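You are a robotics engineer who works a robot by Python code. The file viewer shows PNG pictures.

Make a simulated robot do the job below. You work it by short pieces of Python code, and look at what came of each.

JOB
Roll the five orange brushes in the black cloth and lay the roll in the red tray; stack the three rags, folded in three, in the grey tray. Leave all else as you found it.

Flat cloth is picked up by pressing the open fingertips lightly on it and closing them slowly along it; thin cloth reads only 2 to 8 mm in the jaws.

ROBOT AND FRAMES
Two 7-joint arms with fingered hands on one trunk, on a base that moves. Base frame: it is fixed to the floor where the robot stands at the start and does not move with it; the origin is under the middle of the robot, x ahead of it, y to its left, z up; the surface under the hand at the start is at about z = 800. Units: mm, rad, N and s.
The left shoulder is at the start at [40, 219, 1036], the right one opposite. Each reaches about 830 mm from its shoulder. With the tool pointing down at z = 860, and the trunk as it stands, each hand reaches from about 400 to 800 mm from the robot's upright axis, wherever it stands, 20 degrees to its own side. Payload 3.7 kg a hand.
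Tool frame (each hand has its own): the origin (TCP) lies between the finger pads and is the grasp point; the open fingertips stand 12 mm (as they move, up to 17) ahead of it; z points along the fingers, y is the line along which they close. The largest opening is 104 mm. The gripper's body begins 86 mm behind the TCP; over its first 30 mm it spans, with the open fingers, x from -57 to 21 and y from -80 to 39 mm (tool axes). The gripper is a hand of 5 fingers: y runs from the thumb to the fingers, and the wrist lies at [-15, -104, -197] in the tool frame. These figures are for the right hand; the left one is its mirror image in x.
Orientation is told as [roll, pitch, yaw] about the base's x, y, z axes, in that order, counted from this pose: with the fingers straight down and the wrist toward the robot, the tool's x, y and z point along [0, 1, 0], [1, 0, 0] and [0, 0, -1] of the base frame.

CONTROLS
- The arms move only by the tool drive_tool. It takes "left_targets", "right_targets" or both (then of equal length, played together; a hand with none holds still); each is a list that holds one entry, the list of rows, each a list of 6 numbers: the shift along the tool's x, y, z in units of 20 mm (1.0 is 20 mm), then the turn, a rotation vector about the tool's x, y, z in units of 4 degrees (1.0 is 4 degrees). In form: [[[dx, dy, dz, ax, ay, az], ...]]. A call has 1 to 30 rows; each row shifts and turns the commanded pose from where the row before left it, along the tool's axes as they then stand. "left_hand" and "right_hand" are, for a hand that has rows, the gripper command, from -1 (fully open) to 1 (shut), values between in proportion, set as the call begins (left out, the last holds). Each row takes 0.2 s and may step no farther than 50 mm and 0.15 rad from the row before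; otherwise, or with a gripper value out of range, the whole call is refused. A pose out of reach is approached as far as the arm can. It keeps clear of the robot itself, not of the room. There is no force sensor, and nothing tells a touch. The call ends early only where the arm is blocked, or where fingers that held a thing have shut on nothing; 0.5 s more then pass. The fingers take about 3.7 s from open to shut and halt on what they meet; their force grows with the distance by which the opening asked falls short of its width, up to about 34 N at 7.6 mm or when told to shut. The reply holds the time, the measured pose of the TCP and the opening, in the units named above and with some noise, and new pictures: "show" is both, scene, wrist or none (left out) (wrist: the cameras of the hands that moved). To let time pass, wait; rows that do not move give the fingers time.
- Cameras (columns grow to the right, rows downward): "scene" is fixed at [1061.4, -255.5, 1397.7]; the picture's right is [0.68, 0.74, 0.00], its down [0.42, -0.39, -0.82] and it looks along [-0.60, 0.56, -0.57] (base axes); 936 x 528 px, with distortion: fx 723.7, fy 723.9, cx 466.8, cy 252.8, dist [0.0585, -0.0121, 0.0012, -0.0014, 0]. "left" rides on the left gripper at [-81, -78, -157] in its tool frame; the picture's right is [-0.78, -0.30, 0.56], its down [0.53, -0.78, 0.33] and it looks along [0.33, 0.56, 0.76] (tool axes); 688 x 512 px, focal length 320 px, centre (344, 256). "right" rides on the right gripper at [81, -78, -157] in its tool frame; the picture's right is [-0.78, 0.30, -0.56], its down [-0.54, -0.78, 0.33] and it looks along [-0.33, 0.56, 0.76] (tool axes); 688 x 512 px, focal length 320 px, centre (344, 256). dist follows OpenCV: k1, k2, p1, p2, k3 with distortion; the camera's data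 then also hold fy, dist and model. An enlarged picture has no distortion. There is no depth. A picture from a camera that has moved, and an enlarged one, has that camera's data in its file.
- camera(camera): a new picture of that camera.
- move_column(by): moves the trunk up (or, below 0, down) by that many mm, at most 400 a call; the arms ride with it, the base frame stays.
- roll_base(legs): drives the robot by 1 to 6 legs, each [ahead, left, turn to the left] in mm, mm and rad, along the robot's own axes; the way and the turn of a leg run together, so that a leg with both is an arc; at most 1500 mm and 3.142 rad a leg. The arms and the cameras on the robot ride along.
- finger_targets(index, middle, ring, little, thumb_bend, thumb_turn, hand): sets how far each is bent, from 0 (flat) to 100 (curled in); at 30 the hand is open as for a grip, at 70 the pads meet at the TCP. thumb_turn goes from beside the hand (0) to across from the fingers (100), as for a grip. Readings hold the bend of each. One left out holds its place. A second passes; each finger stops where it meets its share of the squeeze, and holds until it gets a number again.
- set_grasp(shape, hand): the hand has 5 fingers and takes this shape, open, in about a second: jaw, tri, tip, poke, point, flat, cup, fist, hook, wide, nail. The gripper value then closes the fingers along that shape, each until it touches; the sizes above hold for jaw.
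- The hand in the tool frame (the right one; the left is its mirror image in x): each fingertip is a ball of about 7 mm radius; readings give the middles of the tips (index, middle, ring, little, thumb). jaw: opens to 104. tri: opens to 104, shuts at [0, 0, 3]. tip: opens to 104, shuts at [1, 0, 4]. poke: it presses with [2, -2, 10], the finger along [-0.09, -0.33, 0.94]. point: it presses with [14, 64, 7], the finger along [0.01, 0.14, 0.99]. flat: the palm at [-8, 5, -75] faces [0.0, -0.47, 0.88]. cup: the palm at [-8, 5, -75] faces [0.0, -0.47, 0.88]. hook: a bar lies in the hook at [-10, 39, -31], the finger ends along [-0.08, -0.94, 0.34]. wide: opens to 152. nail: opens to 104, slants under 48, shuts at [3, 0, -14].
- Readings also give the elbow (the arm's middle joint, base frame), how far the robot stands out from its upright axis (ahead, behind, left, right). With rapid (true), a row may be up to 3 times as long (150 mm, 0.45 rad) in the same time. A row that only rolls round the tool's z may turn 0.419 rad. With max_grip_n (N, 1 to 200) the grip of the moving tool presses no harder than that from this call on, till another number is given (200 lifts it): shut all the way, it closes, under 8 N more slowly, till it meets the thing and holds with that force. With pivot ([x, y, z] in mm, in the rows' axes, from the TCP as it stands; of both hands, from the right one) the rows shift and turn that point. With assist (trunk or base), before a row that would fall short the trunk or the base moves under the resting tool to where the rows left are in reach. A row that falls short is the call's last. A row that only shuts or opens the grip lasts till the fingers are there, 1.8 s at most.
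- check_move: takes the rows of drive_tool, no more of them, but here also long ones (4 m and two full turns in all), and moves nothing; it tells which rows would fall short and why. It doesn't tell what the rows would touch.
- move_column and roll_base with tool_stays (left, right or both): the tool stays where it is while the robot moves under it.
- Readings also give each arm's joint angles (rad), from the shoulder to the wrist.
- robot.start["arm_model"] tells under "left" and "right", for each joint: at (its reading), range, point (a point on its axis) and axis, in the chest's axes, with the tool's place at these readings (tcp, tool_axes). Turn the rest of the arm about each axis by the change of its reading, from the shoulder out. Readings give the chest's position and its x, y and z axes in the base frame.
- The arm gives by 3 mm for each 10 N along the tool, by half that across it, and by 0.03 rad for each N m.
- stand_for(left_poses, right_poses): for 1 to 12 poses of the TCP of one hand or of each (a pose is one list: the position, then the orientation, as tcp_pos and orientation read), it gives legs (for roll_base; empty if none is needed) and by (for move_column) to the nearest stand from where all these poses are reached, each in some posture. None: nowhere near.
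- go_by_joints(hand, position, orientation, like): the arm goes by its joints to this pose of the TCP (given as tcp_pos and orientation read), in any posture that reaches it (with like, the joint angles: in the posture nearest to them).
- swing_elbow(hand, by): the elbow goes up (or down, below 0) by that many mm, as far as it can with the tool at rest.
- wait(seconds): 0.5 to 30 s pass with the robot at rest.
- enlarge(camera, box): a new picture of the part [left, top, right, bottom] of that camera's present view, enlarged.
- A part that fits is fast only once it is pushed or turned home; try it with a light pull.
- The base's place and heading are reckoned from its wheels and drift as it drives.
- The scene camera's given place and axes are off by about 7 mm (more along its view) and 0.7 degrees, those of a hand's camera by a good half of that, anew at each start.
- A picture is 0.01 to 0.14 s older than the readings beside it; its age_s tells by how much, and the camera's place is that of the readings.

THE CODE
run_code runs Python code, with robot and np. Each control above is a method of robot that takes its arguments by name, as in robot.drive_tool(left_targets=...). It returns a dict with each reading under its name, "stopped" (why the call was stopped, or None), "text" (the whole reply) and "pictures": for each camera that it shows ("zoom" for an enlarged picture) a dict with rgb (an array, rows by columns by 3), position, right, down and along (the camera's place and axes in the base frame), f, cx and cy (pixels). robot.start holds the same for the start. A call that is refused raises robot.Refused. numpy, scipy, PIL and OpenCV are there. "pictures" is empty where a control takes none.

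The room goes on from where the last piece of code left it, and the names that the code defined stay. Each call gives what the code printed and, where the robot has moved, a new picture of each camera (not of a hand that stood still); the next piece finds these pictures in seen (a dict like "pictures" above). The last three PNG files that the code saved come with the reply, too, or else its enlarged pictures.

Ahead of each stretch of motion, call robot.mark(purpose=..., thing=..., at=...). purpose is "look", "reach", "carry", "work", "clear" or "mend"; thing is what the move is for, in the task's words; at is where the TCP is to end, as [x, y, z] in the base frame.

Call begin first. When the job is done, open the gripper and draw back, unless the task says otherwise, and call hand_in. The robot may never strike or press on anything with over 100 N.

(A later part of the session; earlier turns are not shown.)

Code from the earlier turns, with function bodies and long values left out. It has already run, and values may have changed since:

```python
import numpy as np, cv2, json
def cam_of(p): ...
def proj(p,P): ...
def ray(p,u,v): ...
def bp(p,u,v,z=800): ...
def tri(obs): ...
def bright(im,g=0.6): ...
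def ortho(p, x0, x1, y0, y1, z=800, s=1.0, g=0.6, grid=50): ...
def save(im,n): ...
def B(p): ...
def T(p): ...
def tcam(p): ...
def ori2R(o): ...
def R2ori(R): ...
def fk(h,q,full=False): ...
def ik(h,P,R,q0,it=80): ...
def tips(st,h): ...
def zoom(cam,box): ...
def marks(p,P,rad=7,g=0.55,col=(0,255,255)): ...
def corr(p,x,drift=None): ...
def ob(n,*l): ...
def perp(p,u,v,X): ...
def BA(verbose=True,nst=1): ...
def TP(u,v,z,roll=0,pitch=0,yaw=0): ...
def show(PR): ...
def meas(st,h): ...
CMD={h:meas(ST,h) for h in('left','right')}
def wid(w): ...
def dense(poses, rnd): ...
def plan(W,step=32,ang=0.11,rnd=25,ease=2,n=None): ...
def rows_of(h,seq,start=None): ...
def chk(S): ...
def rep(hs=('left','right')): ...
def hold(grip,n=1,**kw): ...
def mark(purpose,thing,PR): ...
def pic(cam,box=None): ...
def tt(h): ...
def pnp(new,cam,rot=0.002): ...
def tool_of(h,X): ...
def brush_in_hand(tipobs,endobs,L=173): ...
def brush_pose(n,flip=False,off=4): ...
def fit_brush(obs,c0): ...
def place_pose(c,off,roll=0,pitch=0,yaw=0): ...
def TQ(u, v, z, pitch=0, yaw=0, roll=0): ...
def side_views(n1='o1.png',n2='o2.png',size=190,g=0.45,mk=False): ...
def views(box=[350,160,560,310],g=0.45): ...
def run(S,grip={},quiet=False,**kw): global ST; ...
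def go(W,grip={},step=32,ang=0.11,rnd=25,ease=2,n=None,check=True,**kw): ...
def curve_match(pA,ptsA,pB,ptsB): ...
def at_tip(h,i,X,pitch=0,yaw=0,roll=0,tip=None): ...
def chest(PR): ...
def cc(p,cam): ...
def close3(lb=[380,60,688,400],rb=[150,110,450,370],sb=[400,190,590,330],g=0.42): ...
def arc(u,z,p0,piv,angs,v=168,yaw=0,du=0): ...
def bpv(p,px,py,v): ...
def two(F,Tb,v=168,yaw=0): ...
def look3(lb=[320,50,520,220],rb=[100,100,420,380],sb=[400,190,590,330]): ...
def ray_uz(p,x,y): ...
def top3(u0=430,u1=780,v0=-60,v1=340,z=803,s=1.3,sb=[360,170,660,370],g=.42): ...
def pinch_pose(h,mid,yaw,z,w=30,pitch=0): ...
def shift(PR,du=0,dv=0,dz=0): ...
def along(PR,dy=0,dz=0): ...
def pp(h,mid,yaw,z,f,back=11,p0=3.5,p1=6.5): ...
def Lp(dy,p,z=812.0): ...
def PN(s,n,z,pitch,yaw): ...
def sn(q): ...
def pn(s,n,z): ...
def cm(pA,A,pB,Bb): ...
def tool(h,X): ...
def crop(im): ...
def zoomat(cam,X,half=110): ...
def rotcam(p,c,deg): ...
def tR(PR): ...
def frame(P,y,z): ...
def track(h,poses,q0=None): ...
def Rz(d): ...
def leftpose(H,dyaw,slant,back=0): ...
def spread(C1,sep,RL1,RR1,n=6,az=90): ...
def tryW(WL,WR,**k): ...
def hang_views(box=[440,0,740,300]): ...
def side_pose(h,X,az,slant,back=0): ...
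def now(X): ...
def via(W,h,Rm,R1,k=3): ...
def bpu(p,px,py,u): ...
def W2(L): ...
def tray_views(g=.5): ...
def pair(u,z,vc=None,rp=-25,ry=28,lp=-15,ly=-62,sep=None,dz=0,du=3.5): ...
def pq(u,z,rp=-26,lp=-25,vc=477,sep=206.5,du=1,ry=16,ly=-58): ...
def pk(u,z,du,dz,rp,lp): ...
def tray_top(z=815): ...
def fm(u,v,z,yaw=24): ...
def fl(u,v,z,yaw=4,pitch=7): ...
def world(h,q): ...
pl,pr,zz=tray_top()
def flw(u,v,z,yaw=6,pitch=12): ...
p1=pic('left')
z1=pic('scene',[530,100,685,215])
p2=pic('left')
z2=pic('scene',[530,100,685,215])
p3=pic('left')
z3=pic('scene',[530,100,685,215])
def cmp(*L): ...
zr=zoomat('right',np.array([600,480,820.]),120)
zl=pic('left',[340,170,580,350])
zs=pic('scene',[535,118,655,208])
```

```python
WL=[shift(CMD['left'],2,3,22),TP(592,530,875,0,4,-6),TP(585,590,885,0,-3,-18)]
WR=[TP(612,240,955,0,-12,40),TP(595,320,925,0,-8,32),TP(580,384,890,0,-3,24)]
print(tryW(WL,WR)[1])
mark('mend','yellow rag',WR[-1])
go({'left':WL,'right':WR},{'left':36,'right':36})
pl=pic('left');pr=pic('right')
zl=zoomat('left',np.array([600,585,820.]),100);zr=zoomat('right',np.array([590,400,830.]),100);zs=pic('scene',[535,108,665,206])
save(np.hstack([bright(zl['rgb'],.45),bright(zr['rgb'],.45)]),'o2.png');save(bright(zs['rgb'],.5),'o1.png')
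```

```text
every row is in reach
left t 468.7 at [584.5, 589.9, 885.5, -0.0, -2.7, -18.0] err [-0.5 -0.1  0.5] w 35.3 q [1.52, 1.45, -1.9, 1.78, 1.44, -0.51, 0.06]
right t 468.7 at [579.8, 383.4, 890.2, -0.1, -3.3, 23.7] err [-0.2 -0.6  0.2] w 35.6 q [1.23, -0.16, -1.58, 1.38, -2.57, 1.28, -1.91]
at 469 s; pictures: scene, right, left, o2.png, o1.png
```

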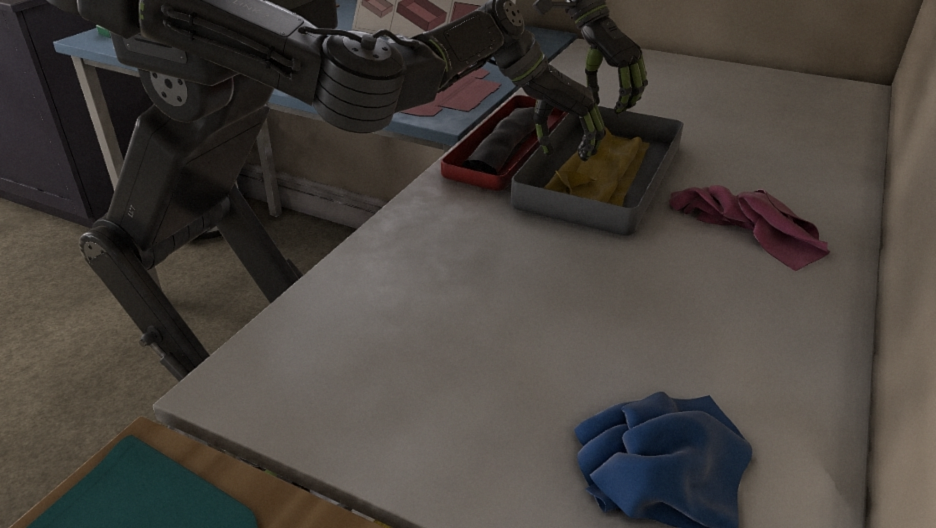

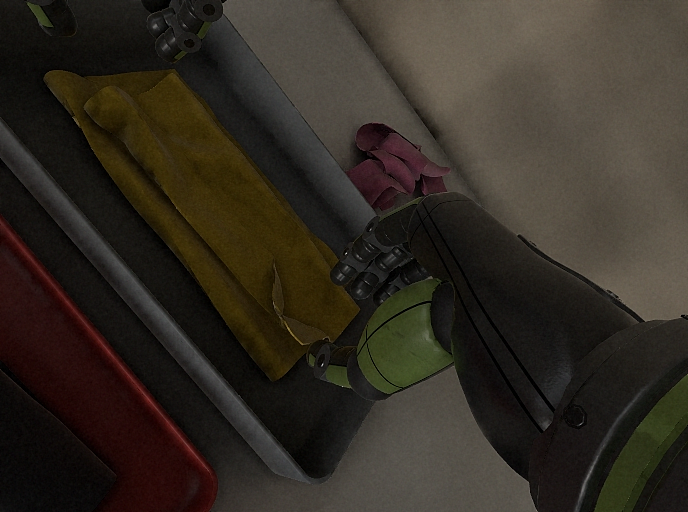

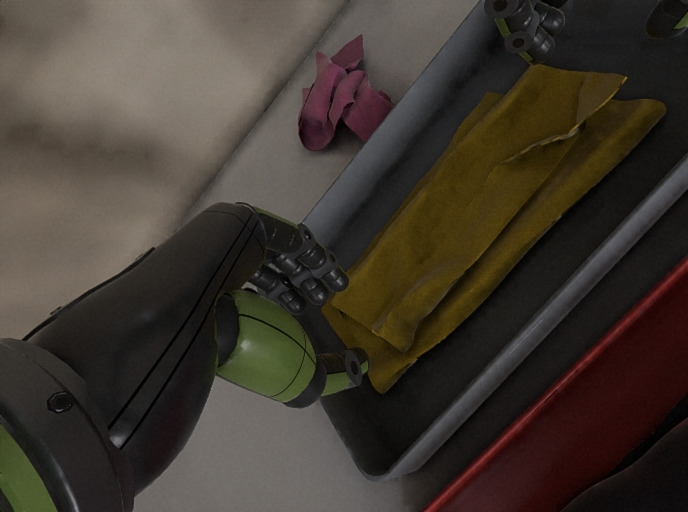

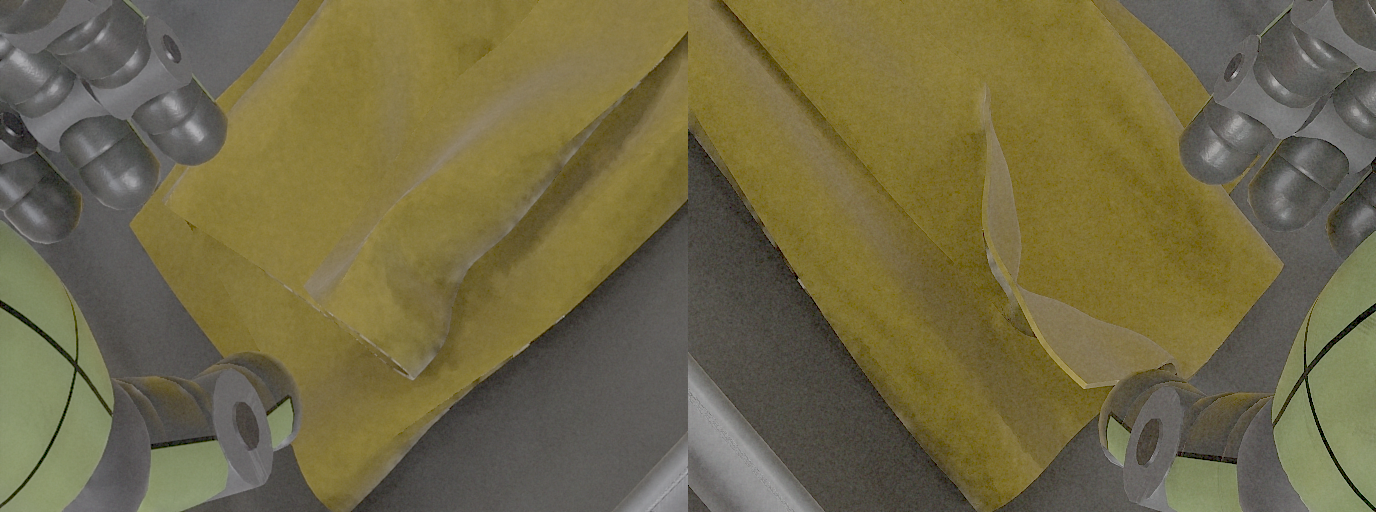

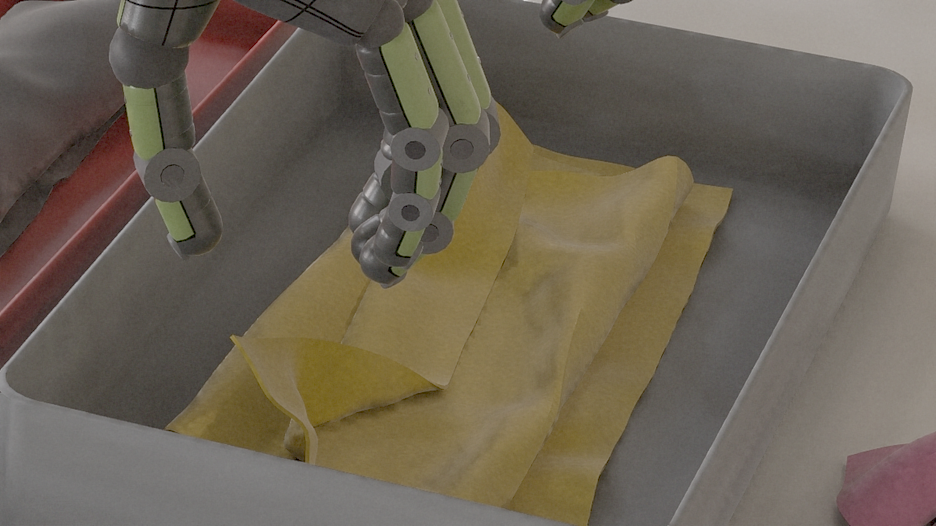

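```python
print('C',tri([(zr,399,387),(zs,233,337)]))
print('cusp',tri([(zr,298,88),(zs,445,386)]))
for q_ in [(365,355),(332,293),(303,250),(296,200)]:
    print(q_,[ (np.round(x,0)) for x in [curve_match(zr,[q_],zs,[(233,337),(300,338),(350,345),(400,362),(445,386)])]])
print('side',curve_match(zr,[(440,378),(482,365)],zs,[(233,337),(262,385),(300,420),(318,440),(312,462)]))
zr2=zoomat('right',np.array([590,590,825.]),50)
save(np.hstack([bright(zl['rgb'],.45),bright(zr2['rgb'],.45)]),'o2.png')
print(bp(zl,312,295,813),bp(zl,412,378,825),bp(zl,412,378,835),bp(zl,460,75,813))
```

```text
C (array([571.64175127, 375.63316069, 847.91616346]), [0.3, 0.3])
cusp (array([619.33894798, 438.35295316, 812.76240285]), [1.1, 1.1])
[571.8 384.1 844.1] [0.1, 0.1]
(365, 355) [array([[572., 384., 844.]])]
[577.  397.1 839.1] [0.2, 0.2]
(332, 293) [array([[577., 397., 839.]])]
[580.4 407.5 834.9] [0.1, 0.1]
(303, 250) [array([[580., 408., 835.]])]
[588.1 416.5 831.3] [0.1, 0.1]
(296, 200) [array([[588., 417., 831.]])]
[585.2 368.4 838.3] [0.0, 0.0]
[597.2 362.6 835. ] [0.1, 0.1]
side [[585.21255877 368.40823955 838.32863337]
 [597.23685752 362.6492558  835.00977287]]
[603.76296404 598.74868134 813.        ] [567.33032844 589.83733596 825.        ] [563.04549836 587.32184742 835.        ] [614.400856  537.5466103 813.       ]
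at 469 s; pictures: o2.png
```

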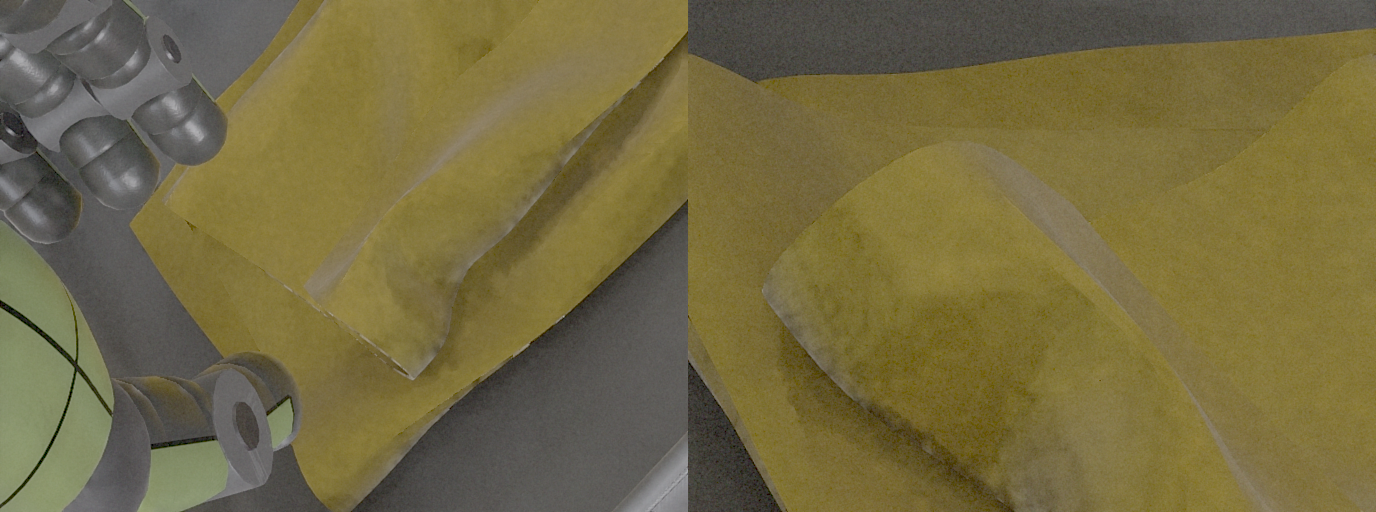

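```python
PL=at_tip('left',0,(606,553,817.5),12,-12,5)
PRt=TP(581,387,835,4,0,28)
print(show(PL))
WL=[shift(PL,0,4,30),PL];WR=[shift(PRt,0,0,28),PRt]
S,t=tryW(WL,WR,step=16,rnd=10);print(t,track('left',S['left']),track('right',S['right']))
if t.startswith('every'):
    mark('mend','yellow rag',PRt)
    run(S,{'left':36,'right':36})
    print(tt('left').round(1),tt('right').round(1))
    zl=zoomat('left',np.array([600,560,820.]),130);zr=zoomat('right',np.array([585,395,830.]),110);zs=pic('scene',[535,108,665,206])
    save(np.hstack([bright(zl['rgb'],.45),bright(zr['rgb'],.45)]),'o2.png');save(bright(zs['rgb'],.5),'o1.png')
```

```text
[584.2, 563.6, 827.2, 5.0, 12.0, -12.0]
every row is in reach (array([ 1.46786448,  1.21401976, -1.9474152 ,  1.7034554 ,  1.16139785,
       -0.73079341,  0.46522102]), np.float64(0.00067282965507625), np.float64(0.618214798791535)) (array([ 1.14376298, -0.15804   , -1.60032636,  1.24139044, -2.52406554,
        1.07236315, -2.01897465]), np.float64(0.0008211168350199994), np.float64(0.23330604428515456))
left t 470.6 at [583.7, 563.5, 827.3, 4.7, 12.0, -11.8] err [-0.5 -0.   0.1] w 35.3 q [1.49, 1.21, -1.98, 1.71, 1.16, -0.72, 0.48]
right t 470.6 at [581.1, 386.3, 835.5, 4.0, -0.2, 27.9] err [ 0.1 -0.7  0.5] w 35.6 q [1.14, -0.15, -1.59, 1.26, -2.54, 1.08, -2.02]
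[[605.6 553.  817.6]
 [609.2 569.4 818.6]
 [614.8 585.6 824.1]
 [621.2 596.9 836.8]
 [558.1 569.1 830.1]] [[600.9 403.6 832.4]
 [608.8 388.5 831.4]
 [617.8 372.8 833.8]
 [626.2 361.9 844.6]
 [558.4 374.2 832.3]]
at 471 s; pictures: scene, right, left, o2.png, o1.png
```

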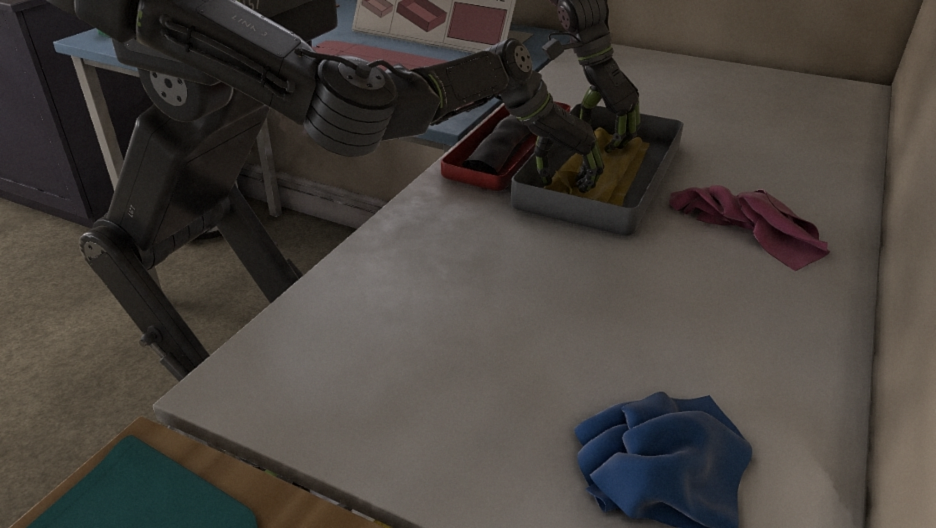

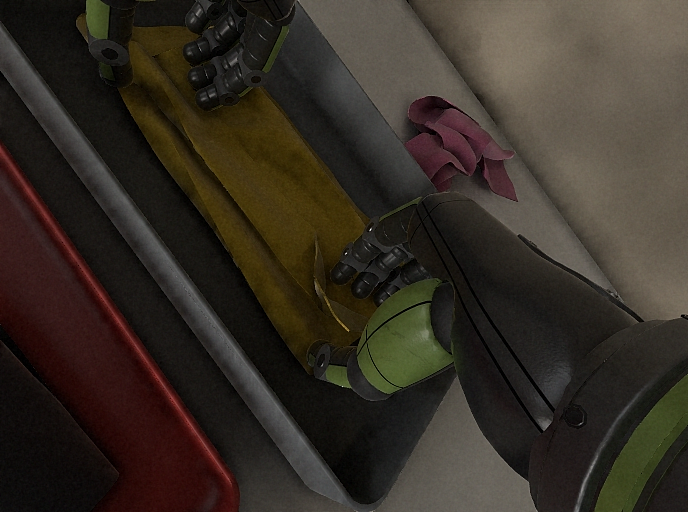

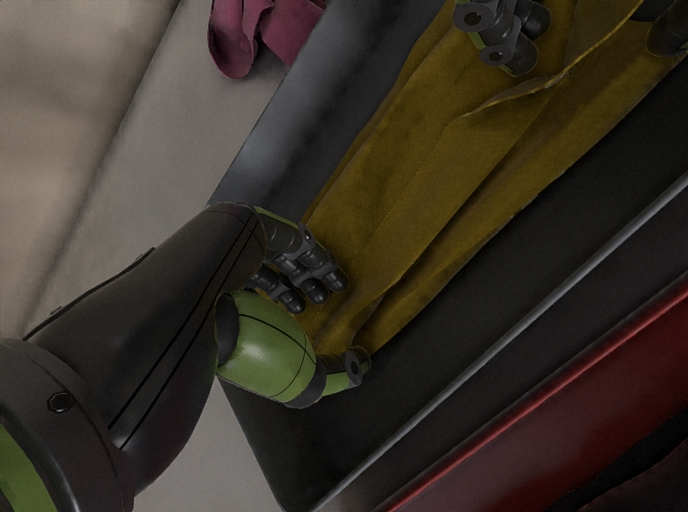

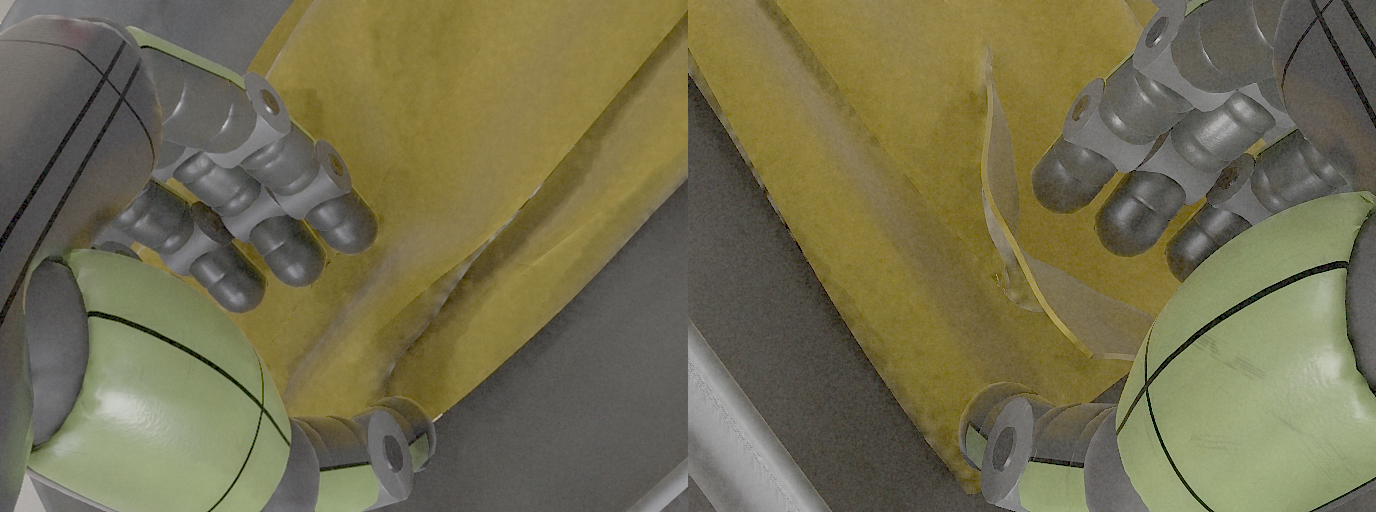

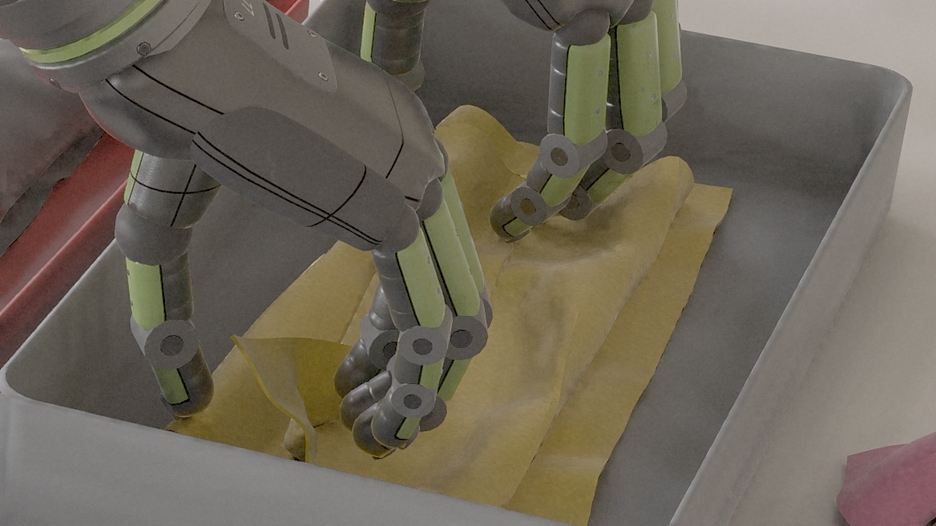

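```python
mark('mend','yellow rag',TP(568,374,840,4,0,28))
run({'right':[TP(580,386,835,4,0,28)]*3+[TP(579,386,835,4,0,28)]*4},{'right':0},max_grip_n=20)
go({'right':[TP(570,376,841,4,2,28)]},step=7)
def look2(XL=(600,540,820),XR=(585,420,830),hl=150,hr=150):
    global zl,zr,zs
    zl=zoomat('left',np.array(XL,float),hl);zr=zoomat('right',np.array(XR,float),hr);zs=pic('scene',[535,108,665,206])
    save(np.hstack([bright(zl['rgb'],.45),bright(zr['rgb'],.45)]),'o2.png');save(bright(zs['rgb'],.5),'o1.png')
look2()
```

```text
right t 472.5 at [578.9, 385.8, 835.5, 4.0, -0.1, 27.9] err [-0.1 -0.2  0.5] w 0.0 q [1.13, -0.14, -1.59, 1.27, -2.54, 1.09, -2.01]
right t 474.3 at [569.7, 376.2, 841.9, 4.0, 1.7, 28.0] err [-0.3  0.2  0.9] w 0.0 q [1.15, -0.12, -1.58, 1.33, -2.5, 1.13, -2.01]
at 474 s; pictures: scene, right, o2.png, o1.png
```

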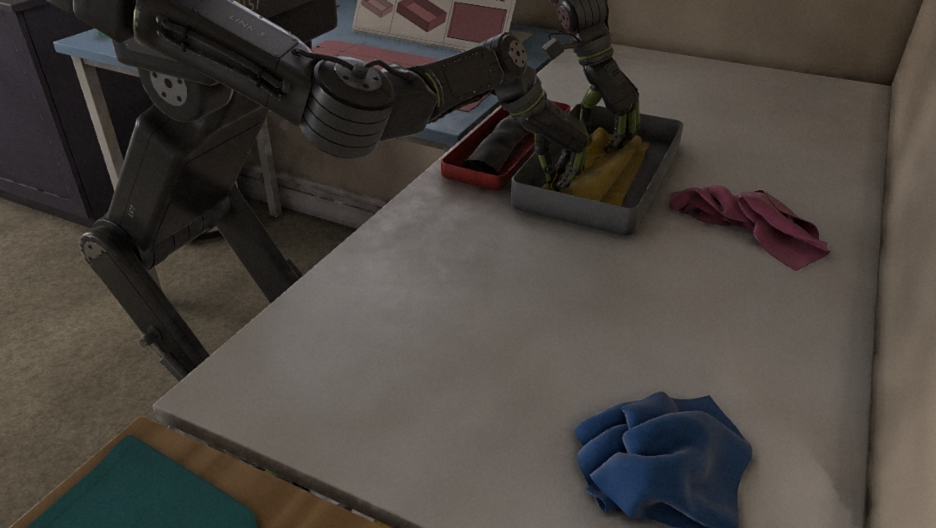

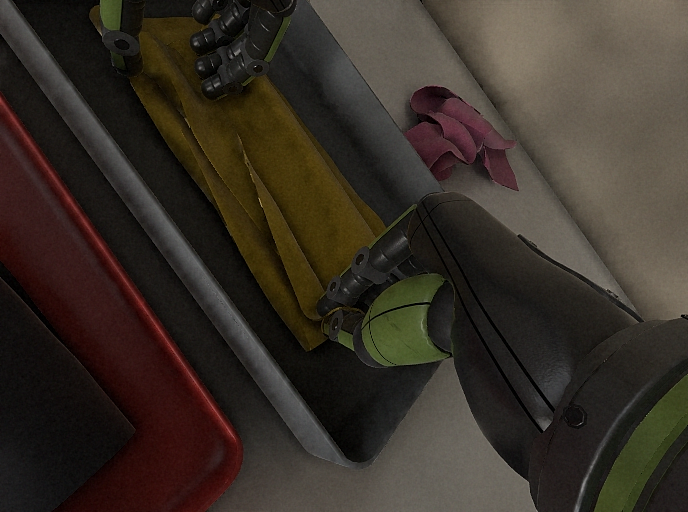

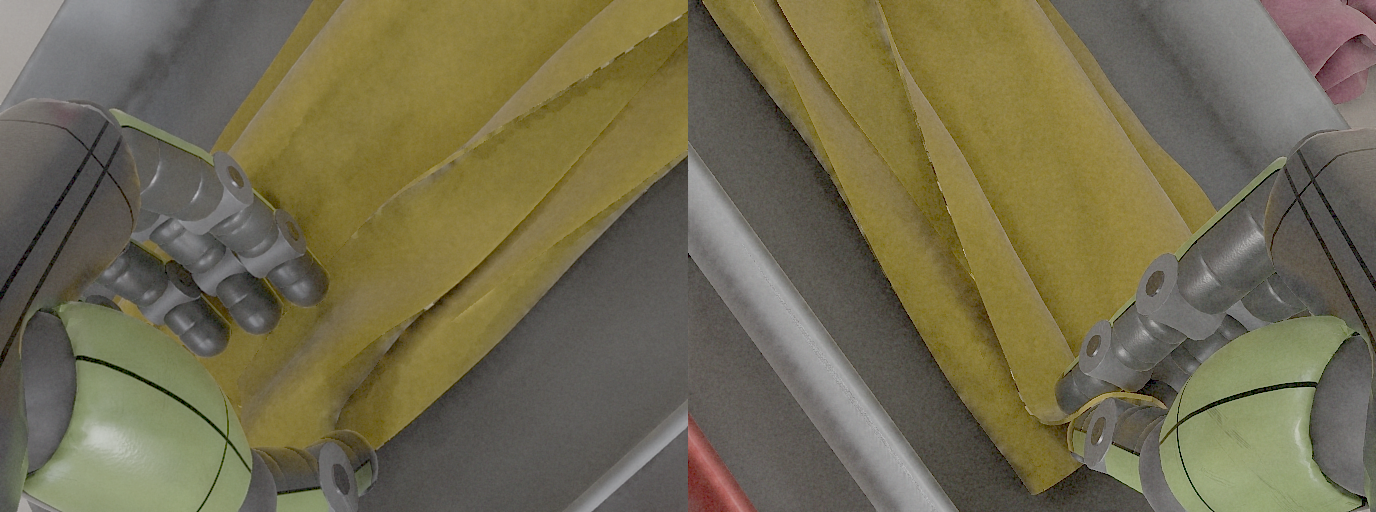

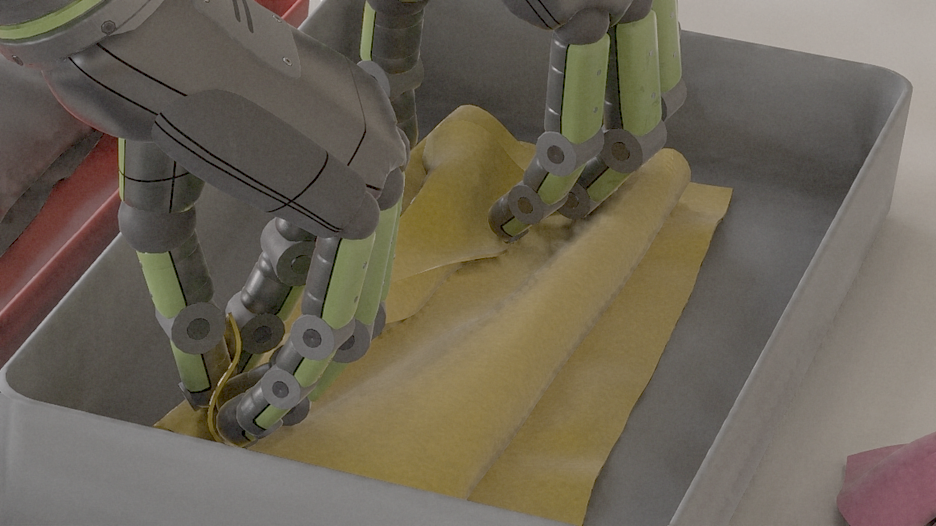

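```python
P2=TP(598,548,862,2,6,-14)
mark('mend','yellow rag',P2)
go({'left':[shift(CMD['left'],3,0,14),P2]},{'left':44},step=14,rnd=8)
look2(XL=(590,540,820),XR=(585,480,830),hl=150,hr=130)
```

```text
left t 475.9 at [597.2, 548.3, 862.3, 2.1, 6.2, -13.9] err [-0.8  0.3  0.3] w 43.1 q [1.52, 1.26, -1.92, 1.77, 1.19, -0.69, 0.44]
at 476 s; pictures: scene, left, o2.png, o1.png
```

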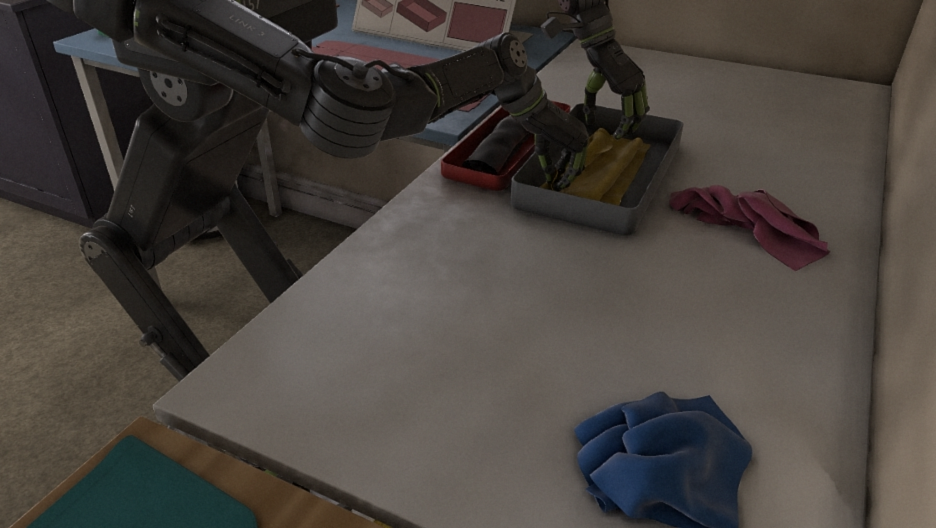

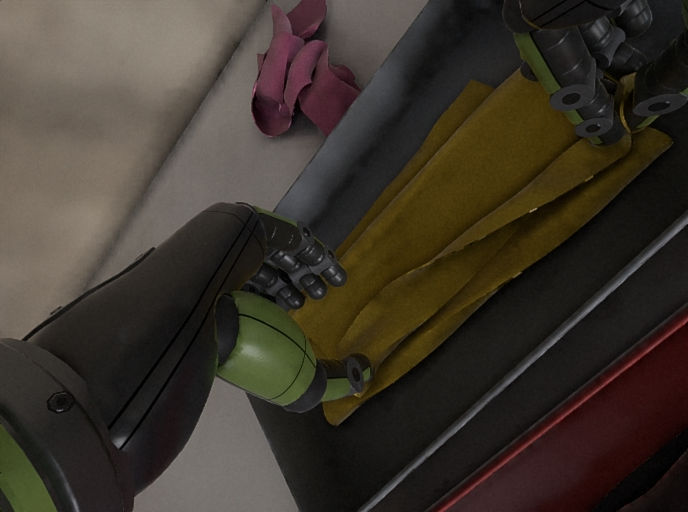

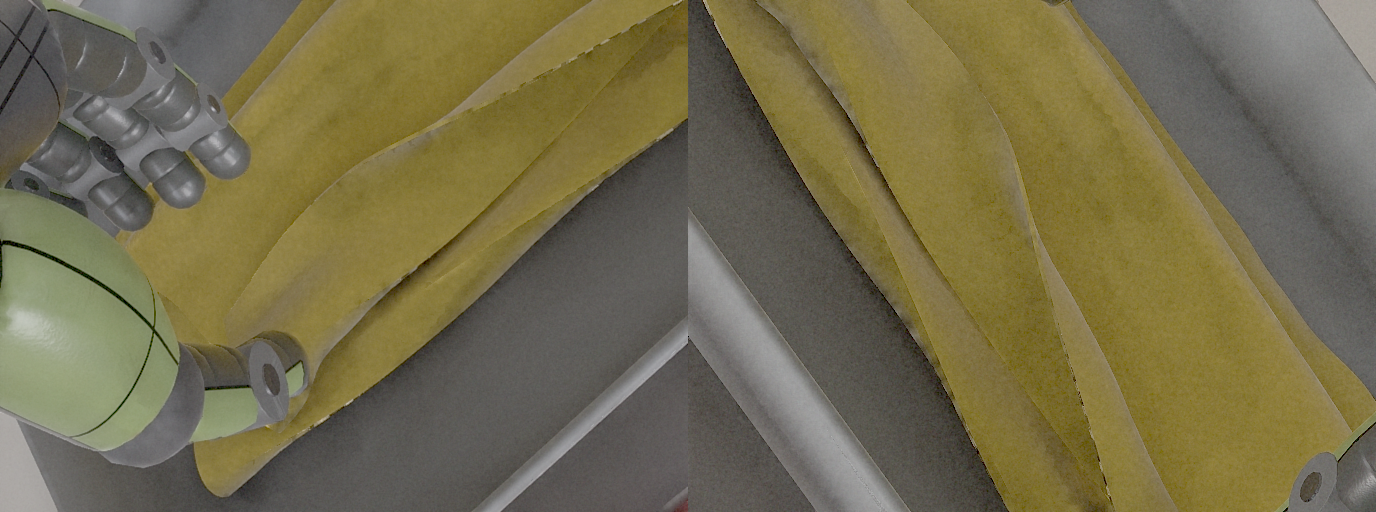

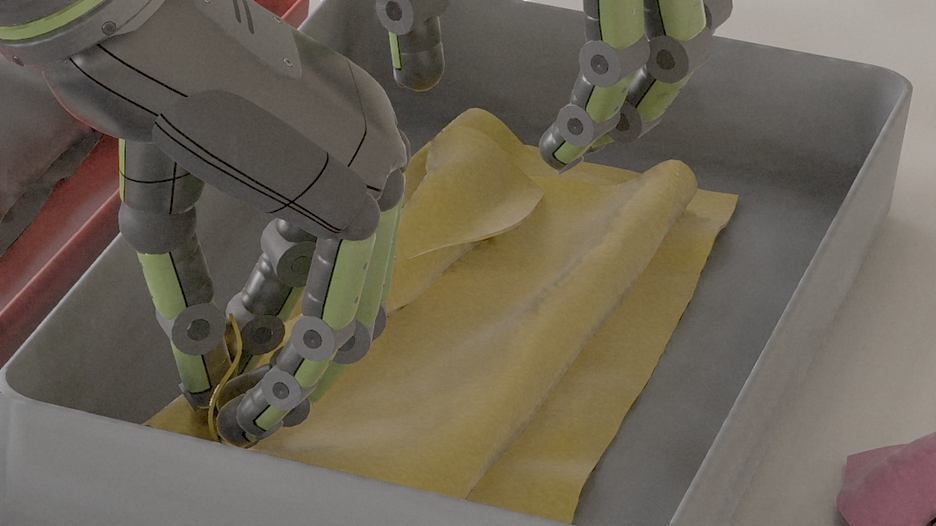

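```python
E=curve_match(zl,[(228,322),(260,258),(305,208),(360,162),(435,125),(520,82),(640,25)],zs,[(520,150),(542,190),(538,205),(515,228),(480,238),(440,249),(397,262)])
print()
E2=curve_match(zl,[(260,258),(305,208),(360,162),(435,125),(520,82),(640,25)],zr,[(210,0),(260,45),(300,100),(325,155),(345,225),(360,290),(385,370),(422,505)])
print(bp(zl,470,222,814),bp(zl,390,287,814),bp(zl,600,85,814))
save(ortho(pic('left'),500,756,300,660,z=815,s=2.5,g=.5,grid=20),'o1.png')
```

```text
[597.6 578.3 830.3] [0.8, 0.8]
[609.9 562.  820.5] [0.0, 0.0]
[609.8 539.4 821.9] [0.0, 0.0]
[605.  515.8 826.8] [0.1, 0.1]
[595.1 492.6 829.5] [0.1, 0.1]
[588.  470.4 833.3] [3.1, 3.1]
[584.3 447.2 841.5] [13.5, 13.5]

[617.6 569.  804. ] [0.0, 0.0]
[614.6 542.6 811.7] [0.0, 0.0]
[616.2 520.7 802. ] [0.0, 0.0]
[606.9 494.9 800.6] [0.0, 0.0]
[597.7 467.9 798.4] [0.1, 0.1]
[581.8 436.2 807. ] [0.0, 0.0]
[573.66675277 506.44481274 814.        ] [576.30320128 536.74120494 814.        ] [575.71497628 455.71102422 814.        ]
at 476 s; pictures: o1.png
```

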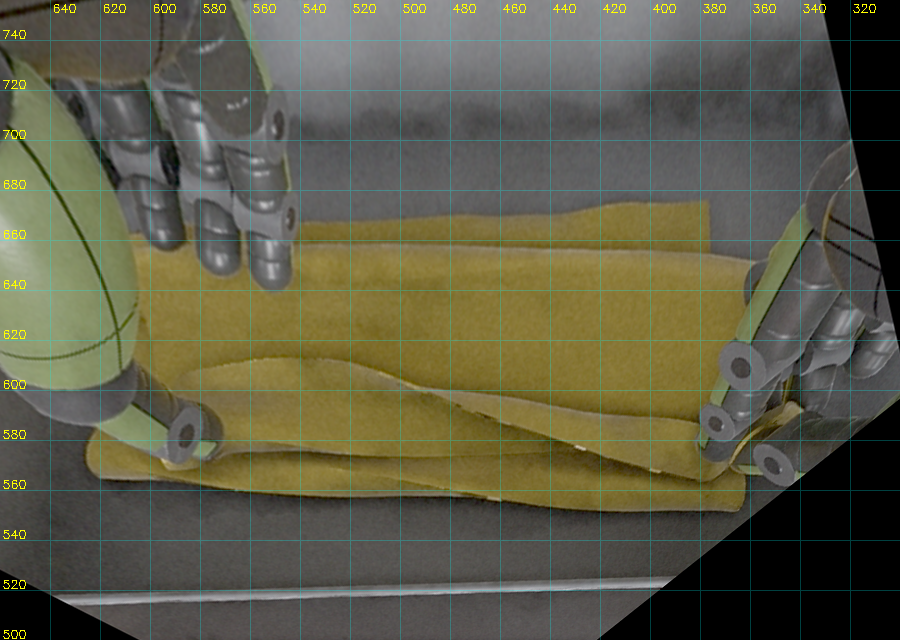

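```python
def li(u,v,z,yaw=-24,pitch=8,roll=-6,w=30): return at_tip('left',0,(u,v,z),pitch,yaw,roll,tip=[-5.7,w/2+7,4.4])
WL=[li(611,497,840),li(609,494,819.8),li(586,500,819.8)]
S=plan({'left':WL},step=9,rnd=6);t=chk(S)['text'];print(t[:200],track('left',S['left']),show(WL[-1]))
if t.startswith('every'):
    mark('mend','yellow rag',WL[-1])
    run(S,{'left':30});print(tt('left').round(1))
    look2(XL=(590,530,820),XR=(585,500,830),hl=150,hr=130)
```

```text
every row is in reach
left fingertips at the last pose, as now bent (base frame): [[386.0, 669.0, 819.0], [387.0, 686.0, 817.0], [389.0, 703.0, 819.0], [394.0, 718.0, 829.0], [329.0, 679.0, 828.0]] (array([ 1.43992026,  1.23655459, -1.94827852,  1.72046311,  1.49582819,
       -0.56879856,  0.11148842]), np.float64(0.0007651295936697612), np.float64(0.6173514808261362)) [569.1, 514.2, 826.6, -6.0, 8.0, -24.0]
left t 478.8 at [568.3, 514.4, 826.8, -5.9, 8.4, -23.4] err [-0.7  0.2  0.2] w 30.1 q [1.45, 1.24, -1.96, 1.73, 1.47, -0.58, 0.15]
[[585.8 499.9 821. ]
 [591.9 515.4 817.6]
 [599.7 531.4 819.9]
 [610.1 543.6 830.4]
 [547.5 523.3 827. ]]
at 479 s; pictures: scene, left, o2.png, o1.png
```

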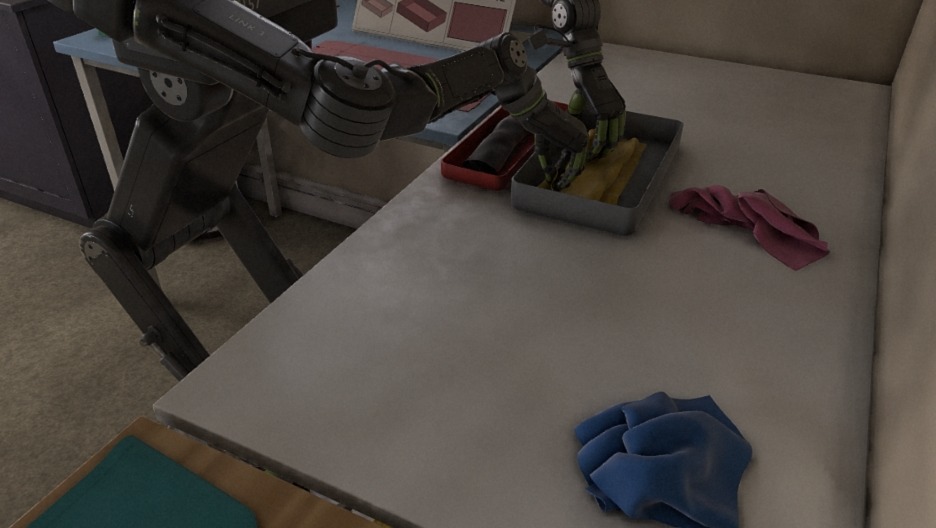

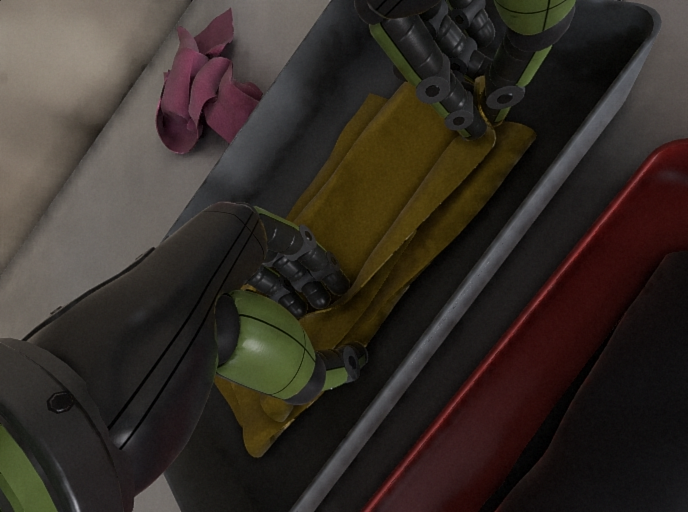

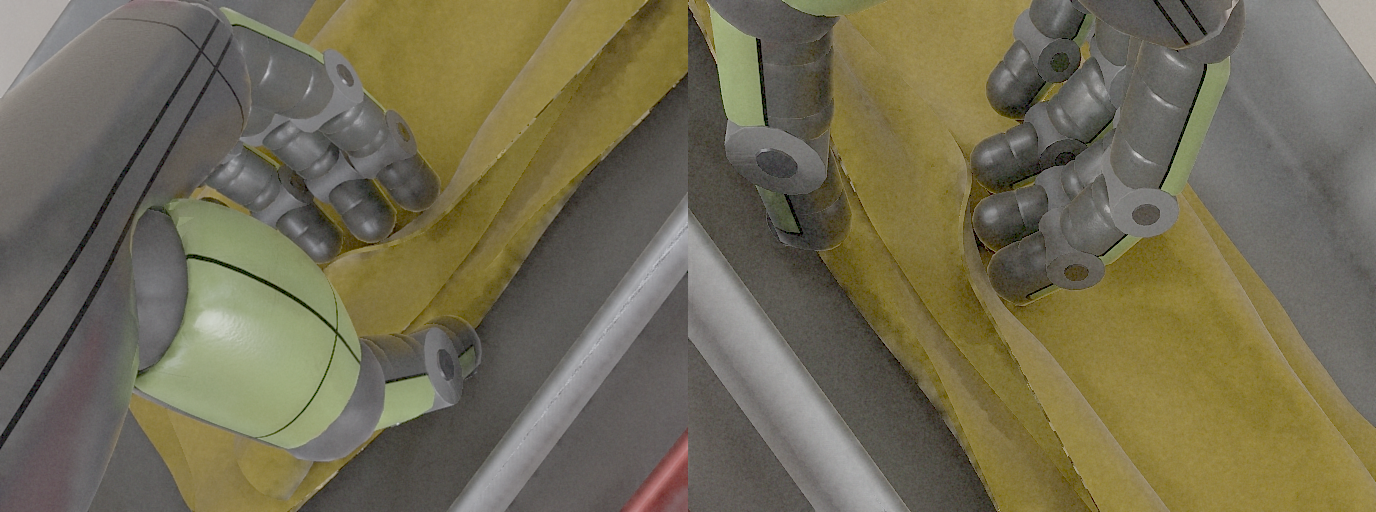

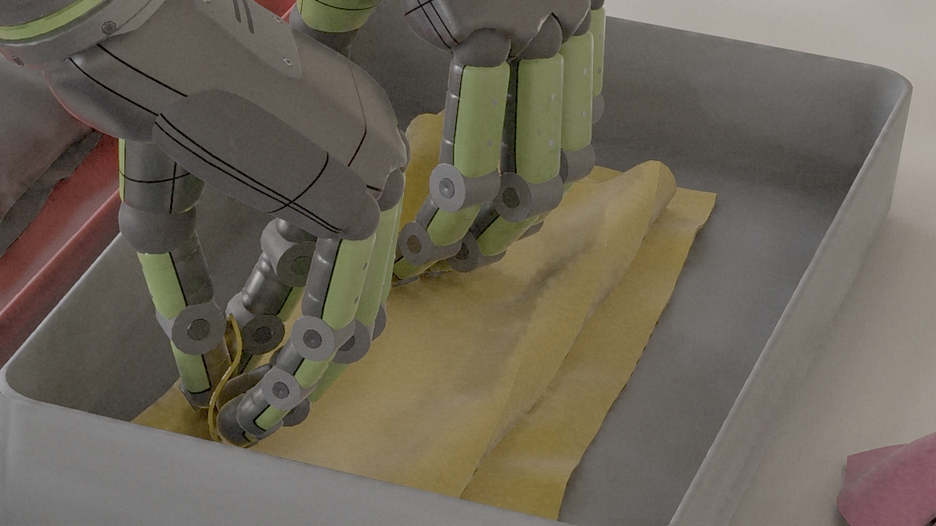

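```python
a=li(589,501,817.0,roll=-3);b=li(617,501,817.0,roll=-3)
R1=shift(CMD['right'],29,2,-2)
mark('mend','yellow rag',b)
go({'left':[a]},n=2,ease=0,check=False)
go({'left':[b],'right':[R1]},step=8)
print(tt('left').round(1))
look2(XL=(610,530,820),XR=(605,500,830),hl=150,hr=130)
save(np.hstack([bright(zs['rgb'],.5)[:512],ortho(pic('left'),500,756,300,660,z=815,s=2,g=.55,grid=20)]),'o1.png')
```

```text
left t 479.4 at [572.4, 514.3, 824.6, -3.3, 8.0, -23.5] err [ 0.4 -0.7  0.5] w 30.1 q [1.45, 1.23, -1.96, 1.74, 1.37, -0.57, 0.22]
left t 480.9 at [599.2, 514.9, 824.2, -3.1, 8.5, -23.5] err [-0.9 -0.1  0.1] w 30.1 q [1.44, 1.15, -1.94, 1.64, 1.45, -0.59, 0.15]
right t 480.9 at [599.2, 378.4, 839.7, 4.1, 1.8, 28.0] err [0.2 0.4 0.7] w 0.0 q [1.16, -0.15, -1.57, 1.19, -2.45, 1.06, -2.1]
[[616.6 500.5 818. ]
 [622.9 516.1 815.5]
 [630.8 532.  818.6]
 [641.1 543.6 829.8]
 [578.4 524.  824.5]]
at 481 s; pictures: scene, right, left, o2.png, o1.png
```

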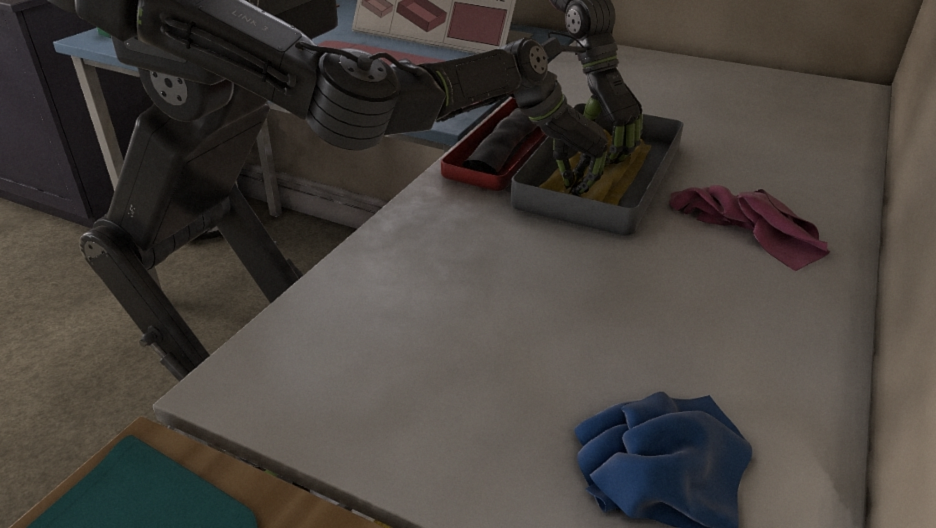

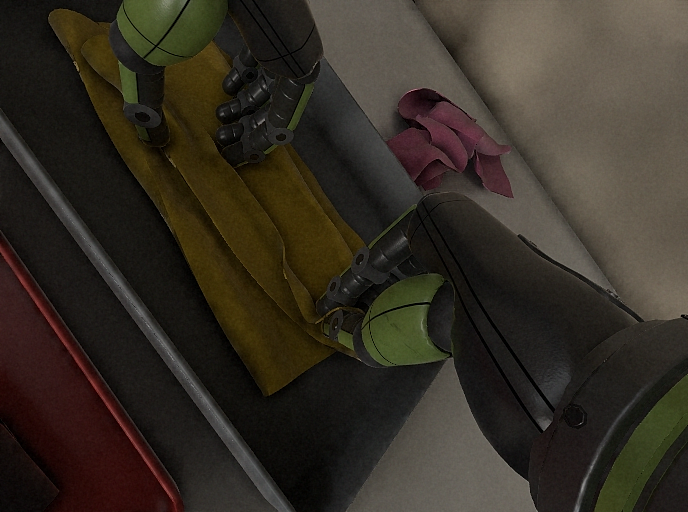

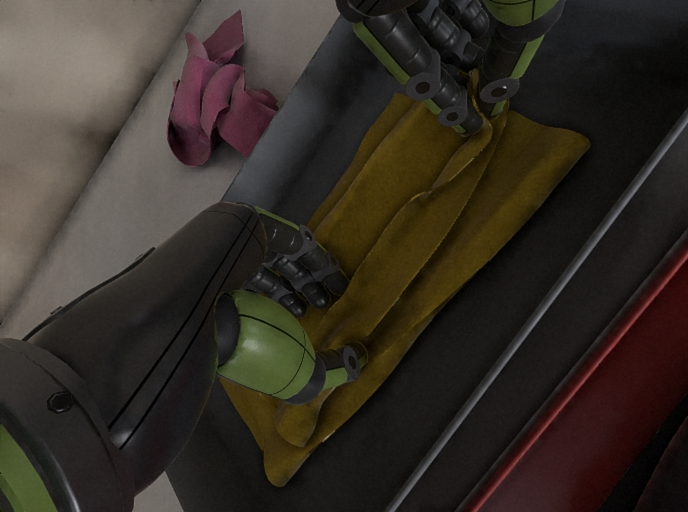

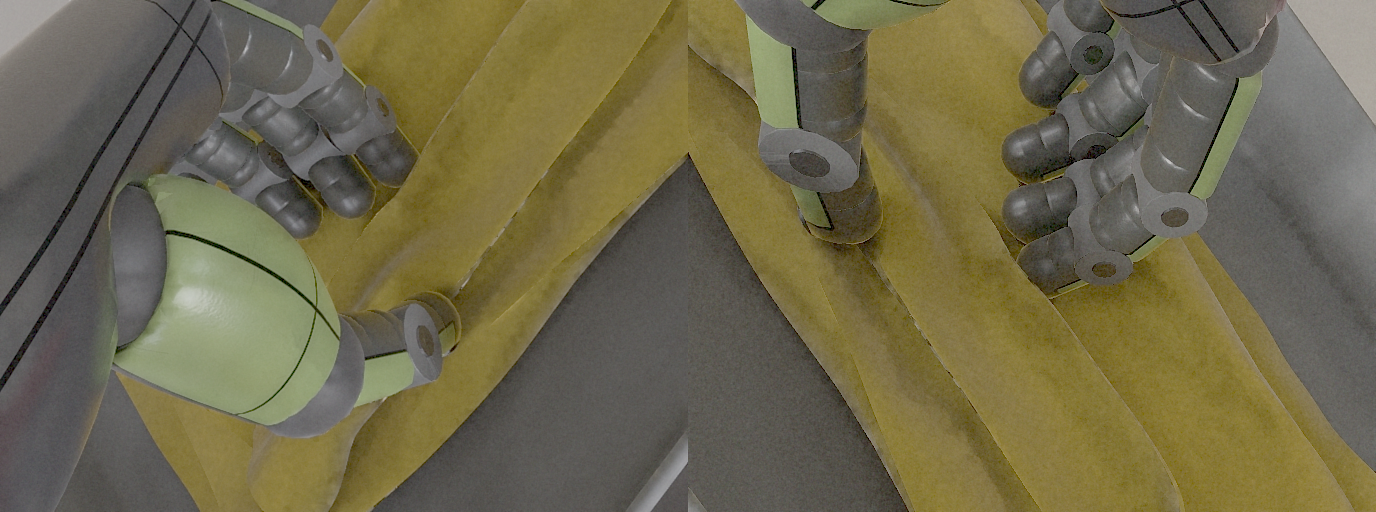

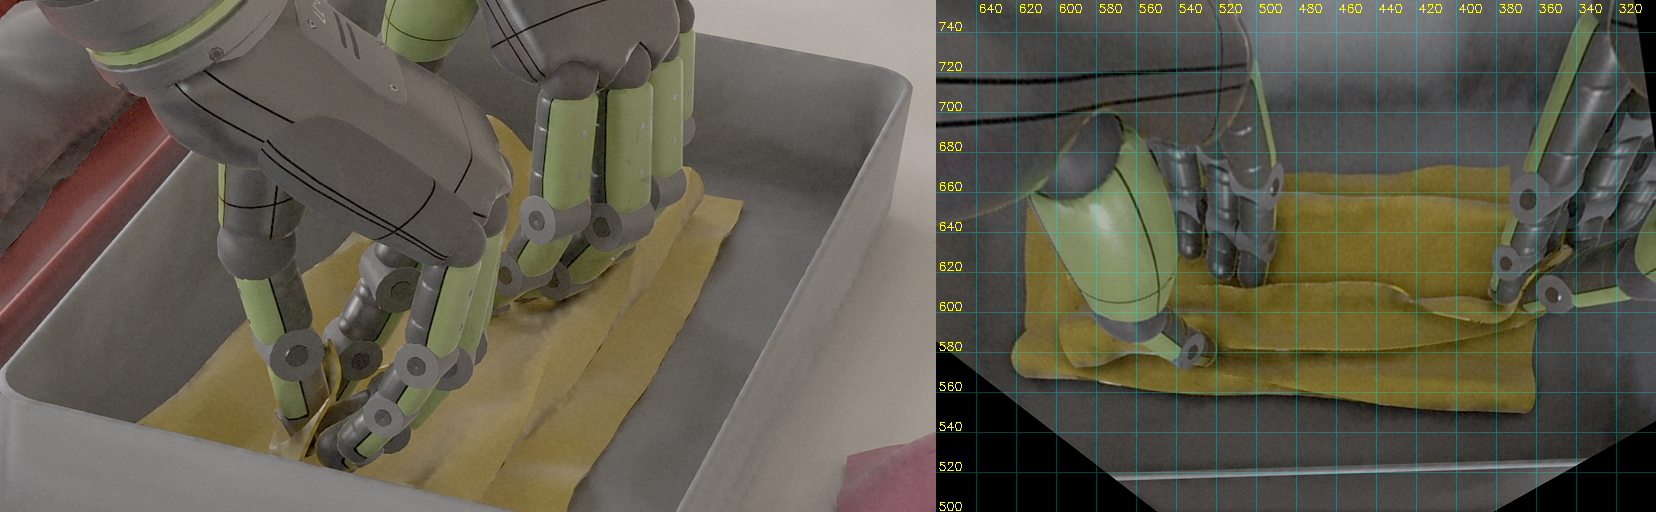

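```python
R2=TP(580,372,852,4,2,28)
mark('mend','yellow rag',R2)
go({'right':[R2]},step=8)
look2(XL=(600,520,820),XR=(600,490,830),hl=150,hr=130)
save(np.hstack([bright(zs['rgb'],.5)[:512],ortho(pic('left'),500,756,300,660,z=815,s=2,g=.55,grid=20)]),'o1.png')
```

```text
right t 482.2 at [580.1, 371.3, 852.6, 4.0, 1.7, 27.9] err [ 0.1 -0.7  0.6] w 0.0 q [1.18, -0.11, -1.58, 1.32, -2.47, 1.13, -2.04]
at 482 s; pictures: scene, right, o2.png, o1.png
```

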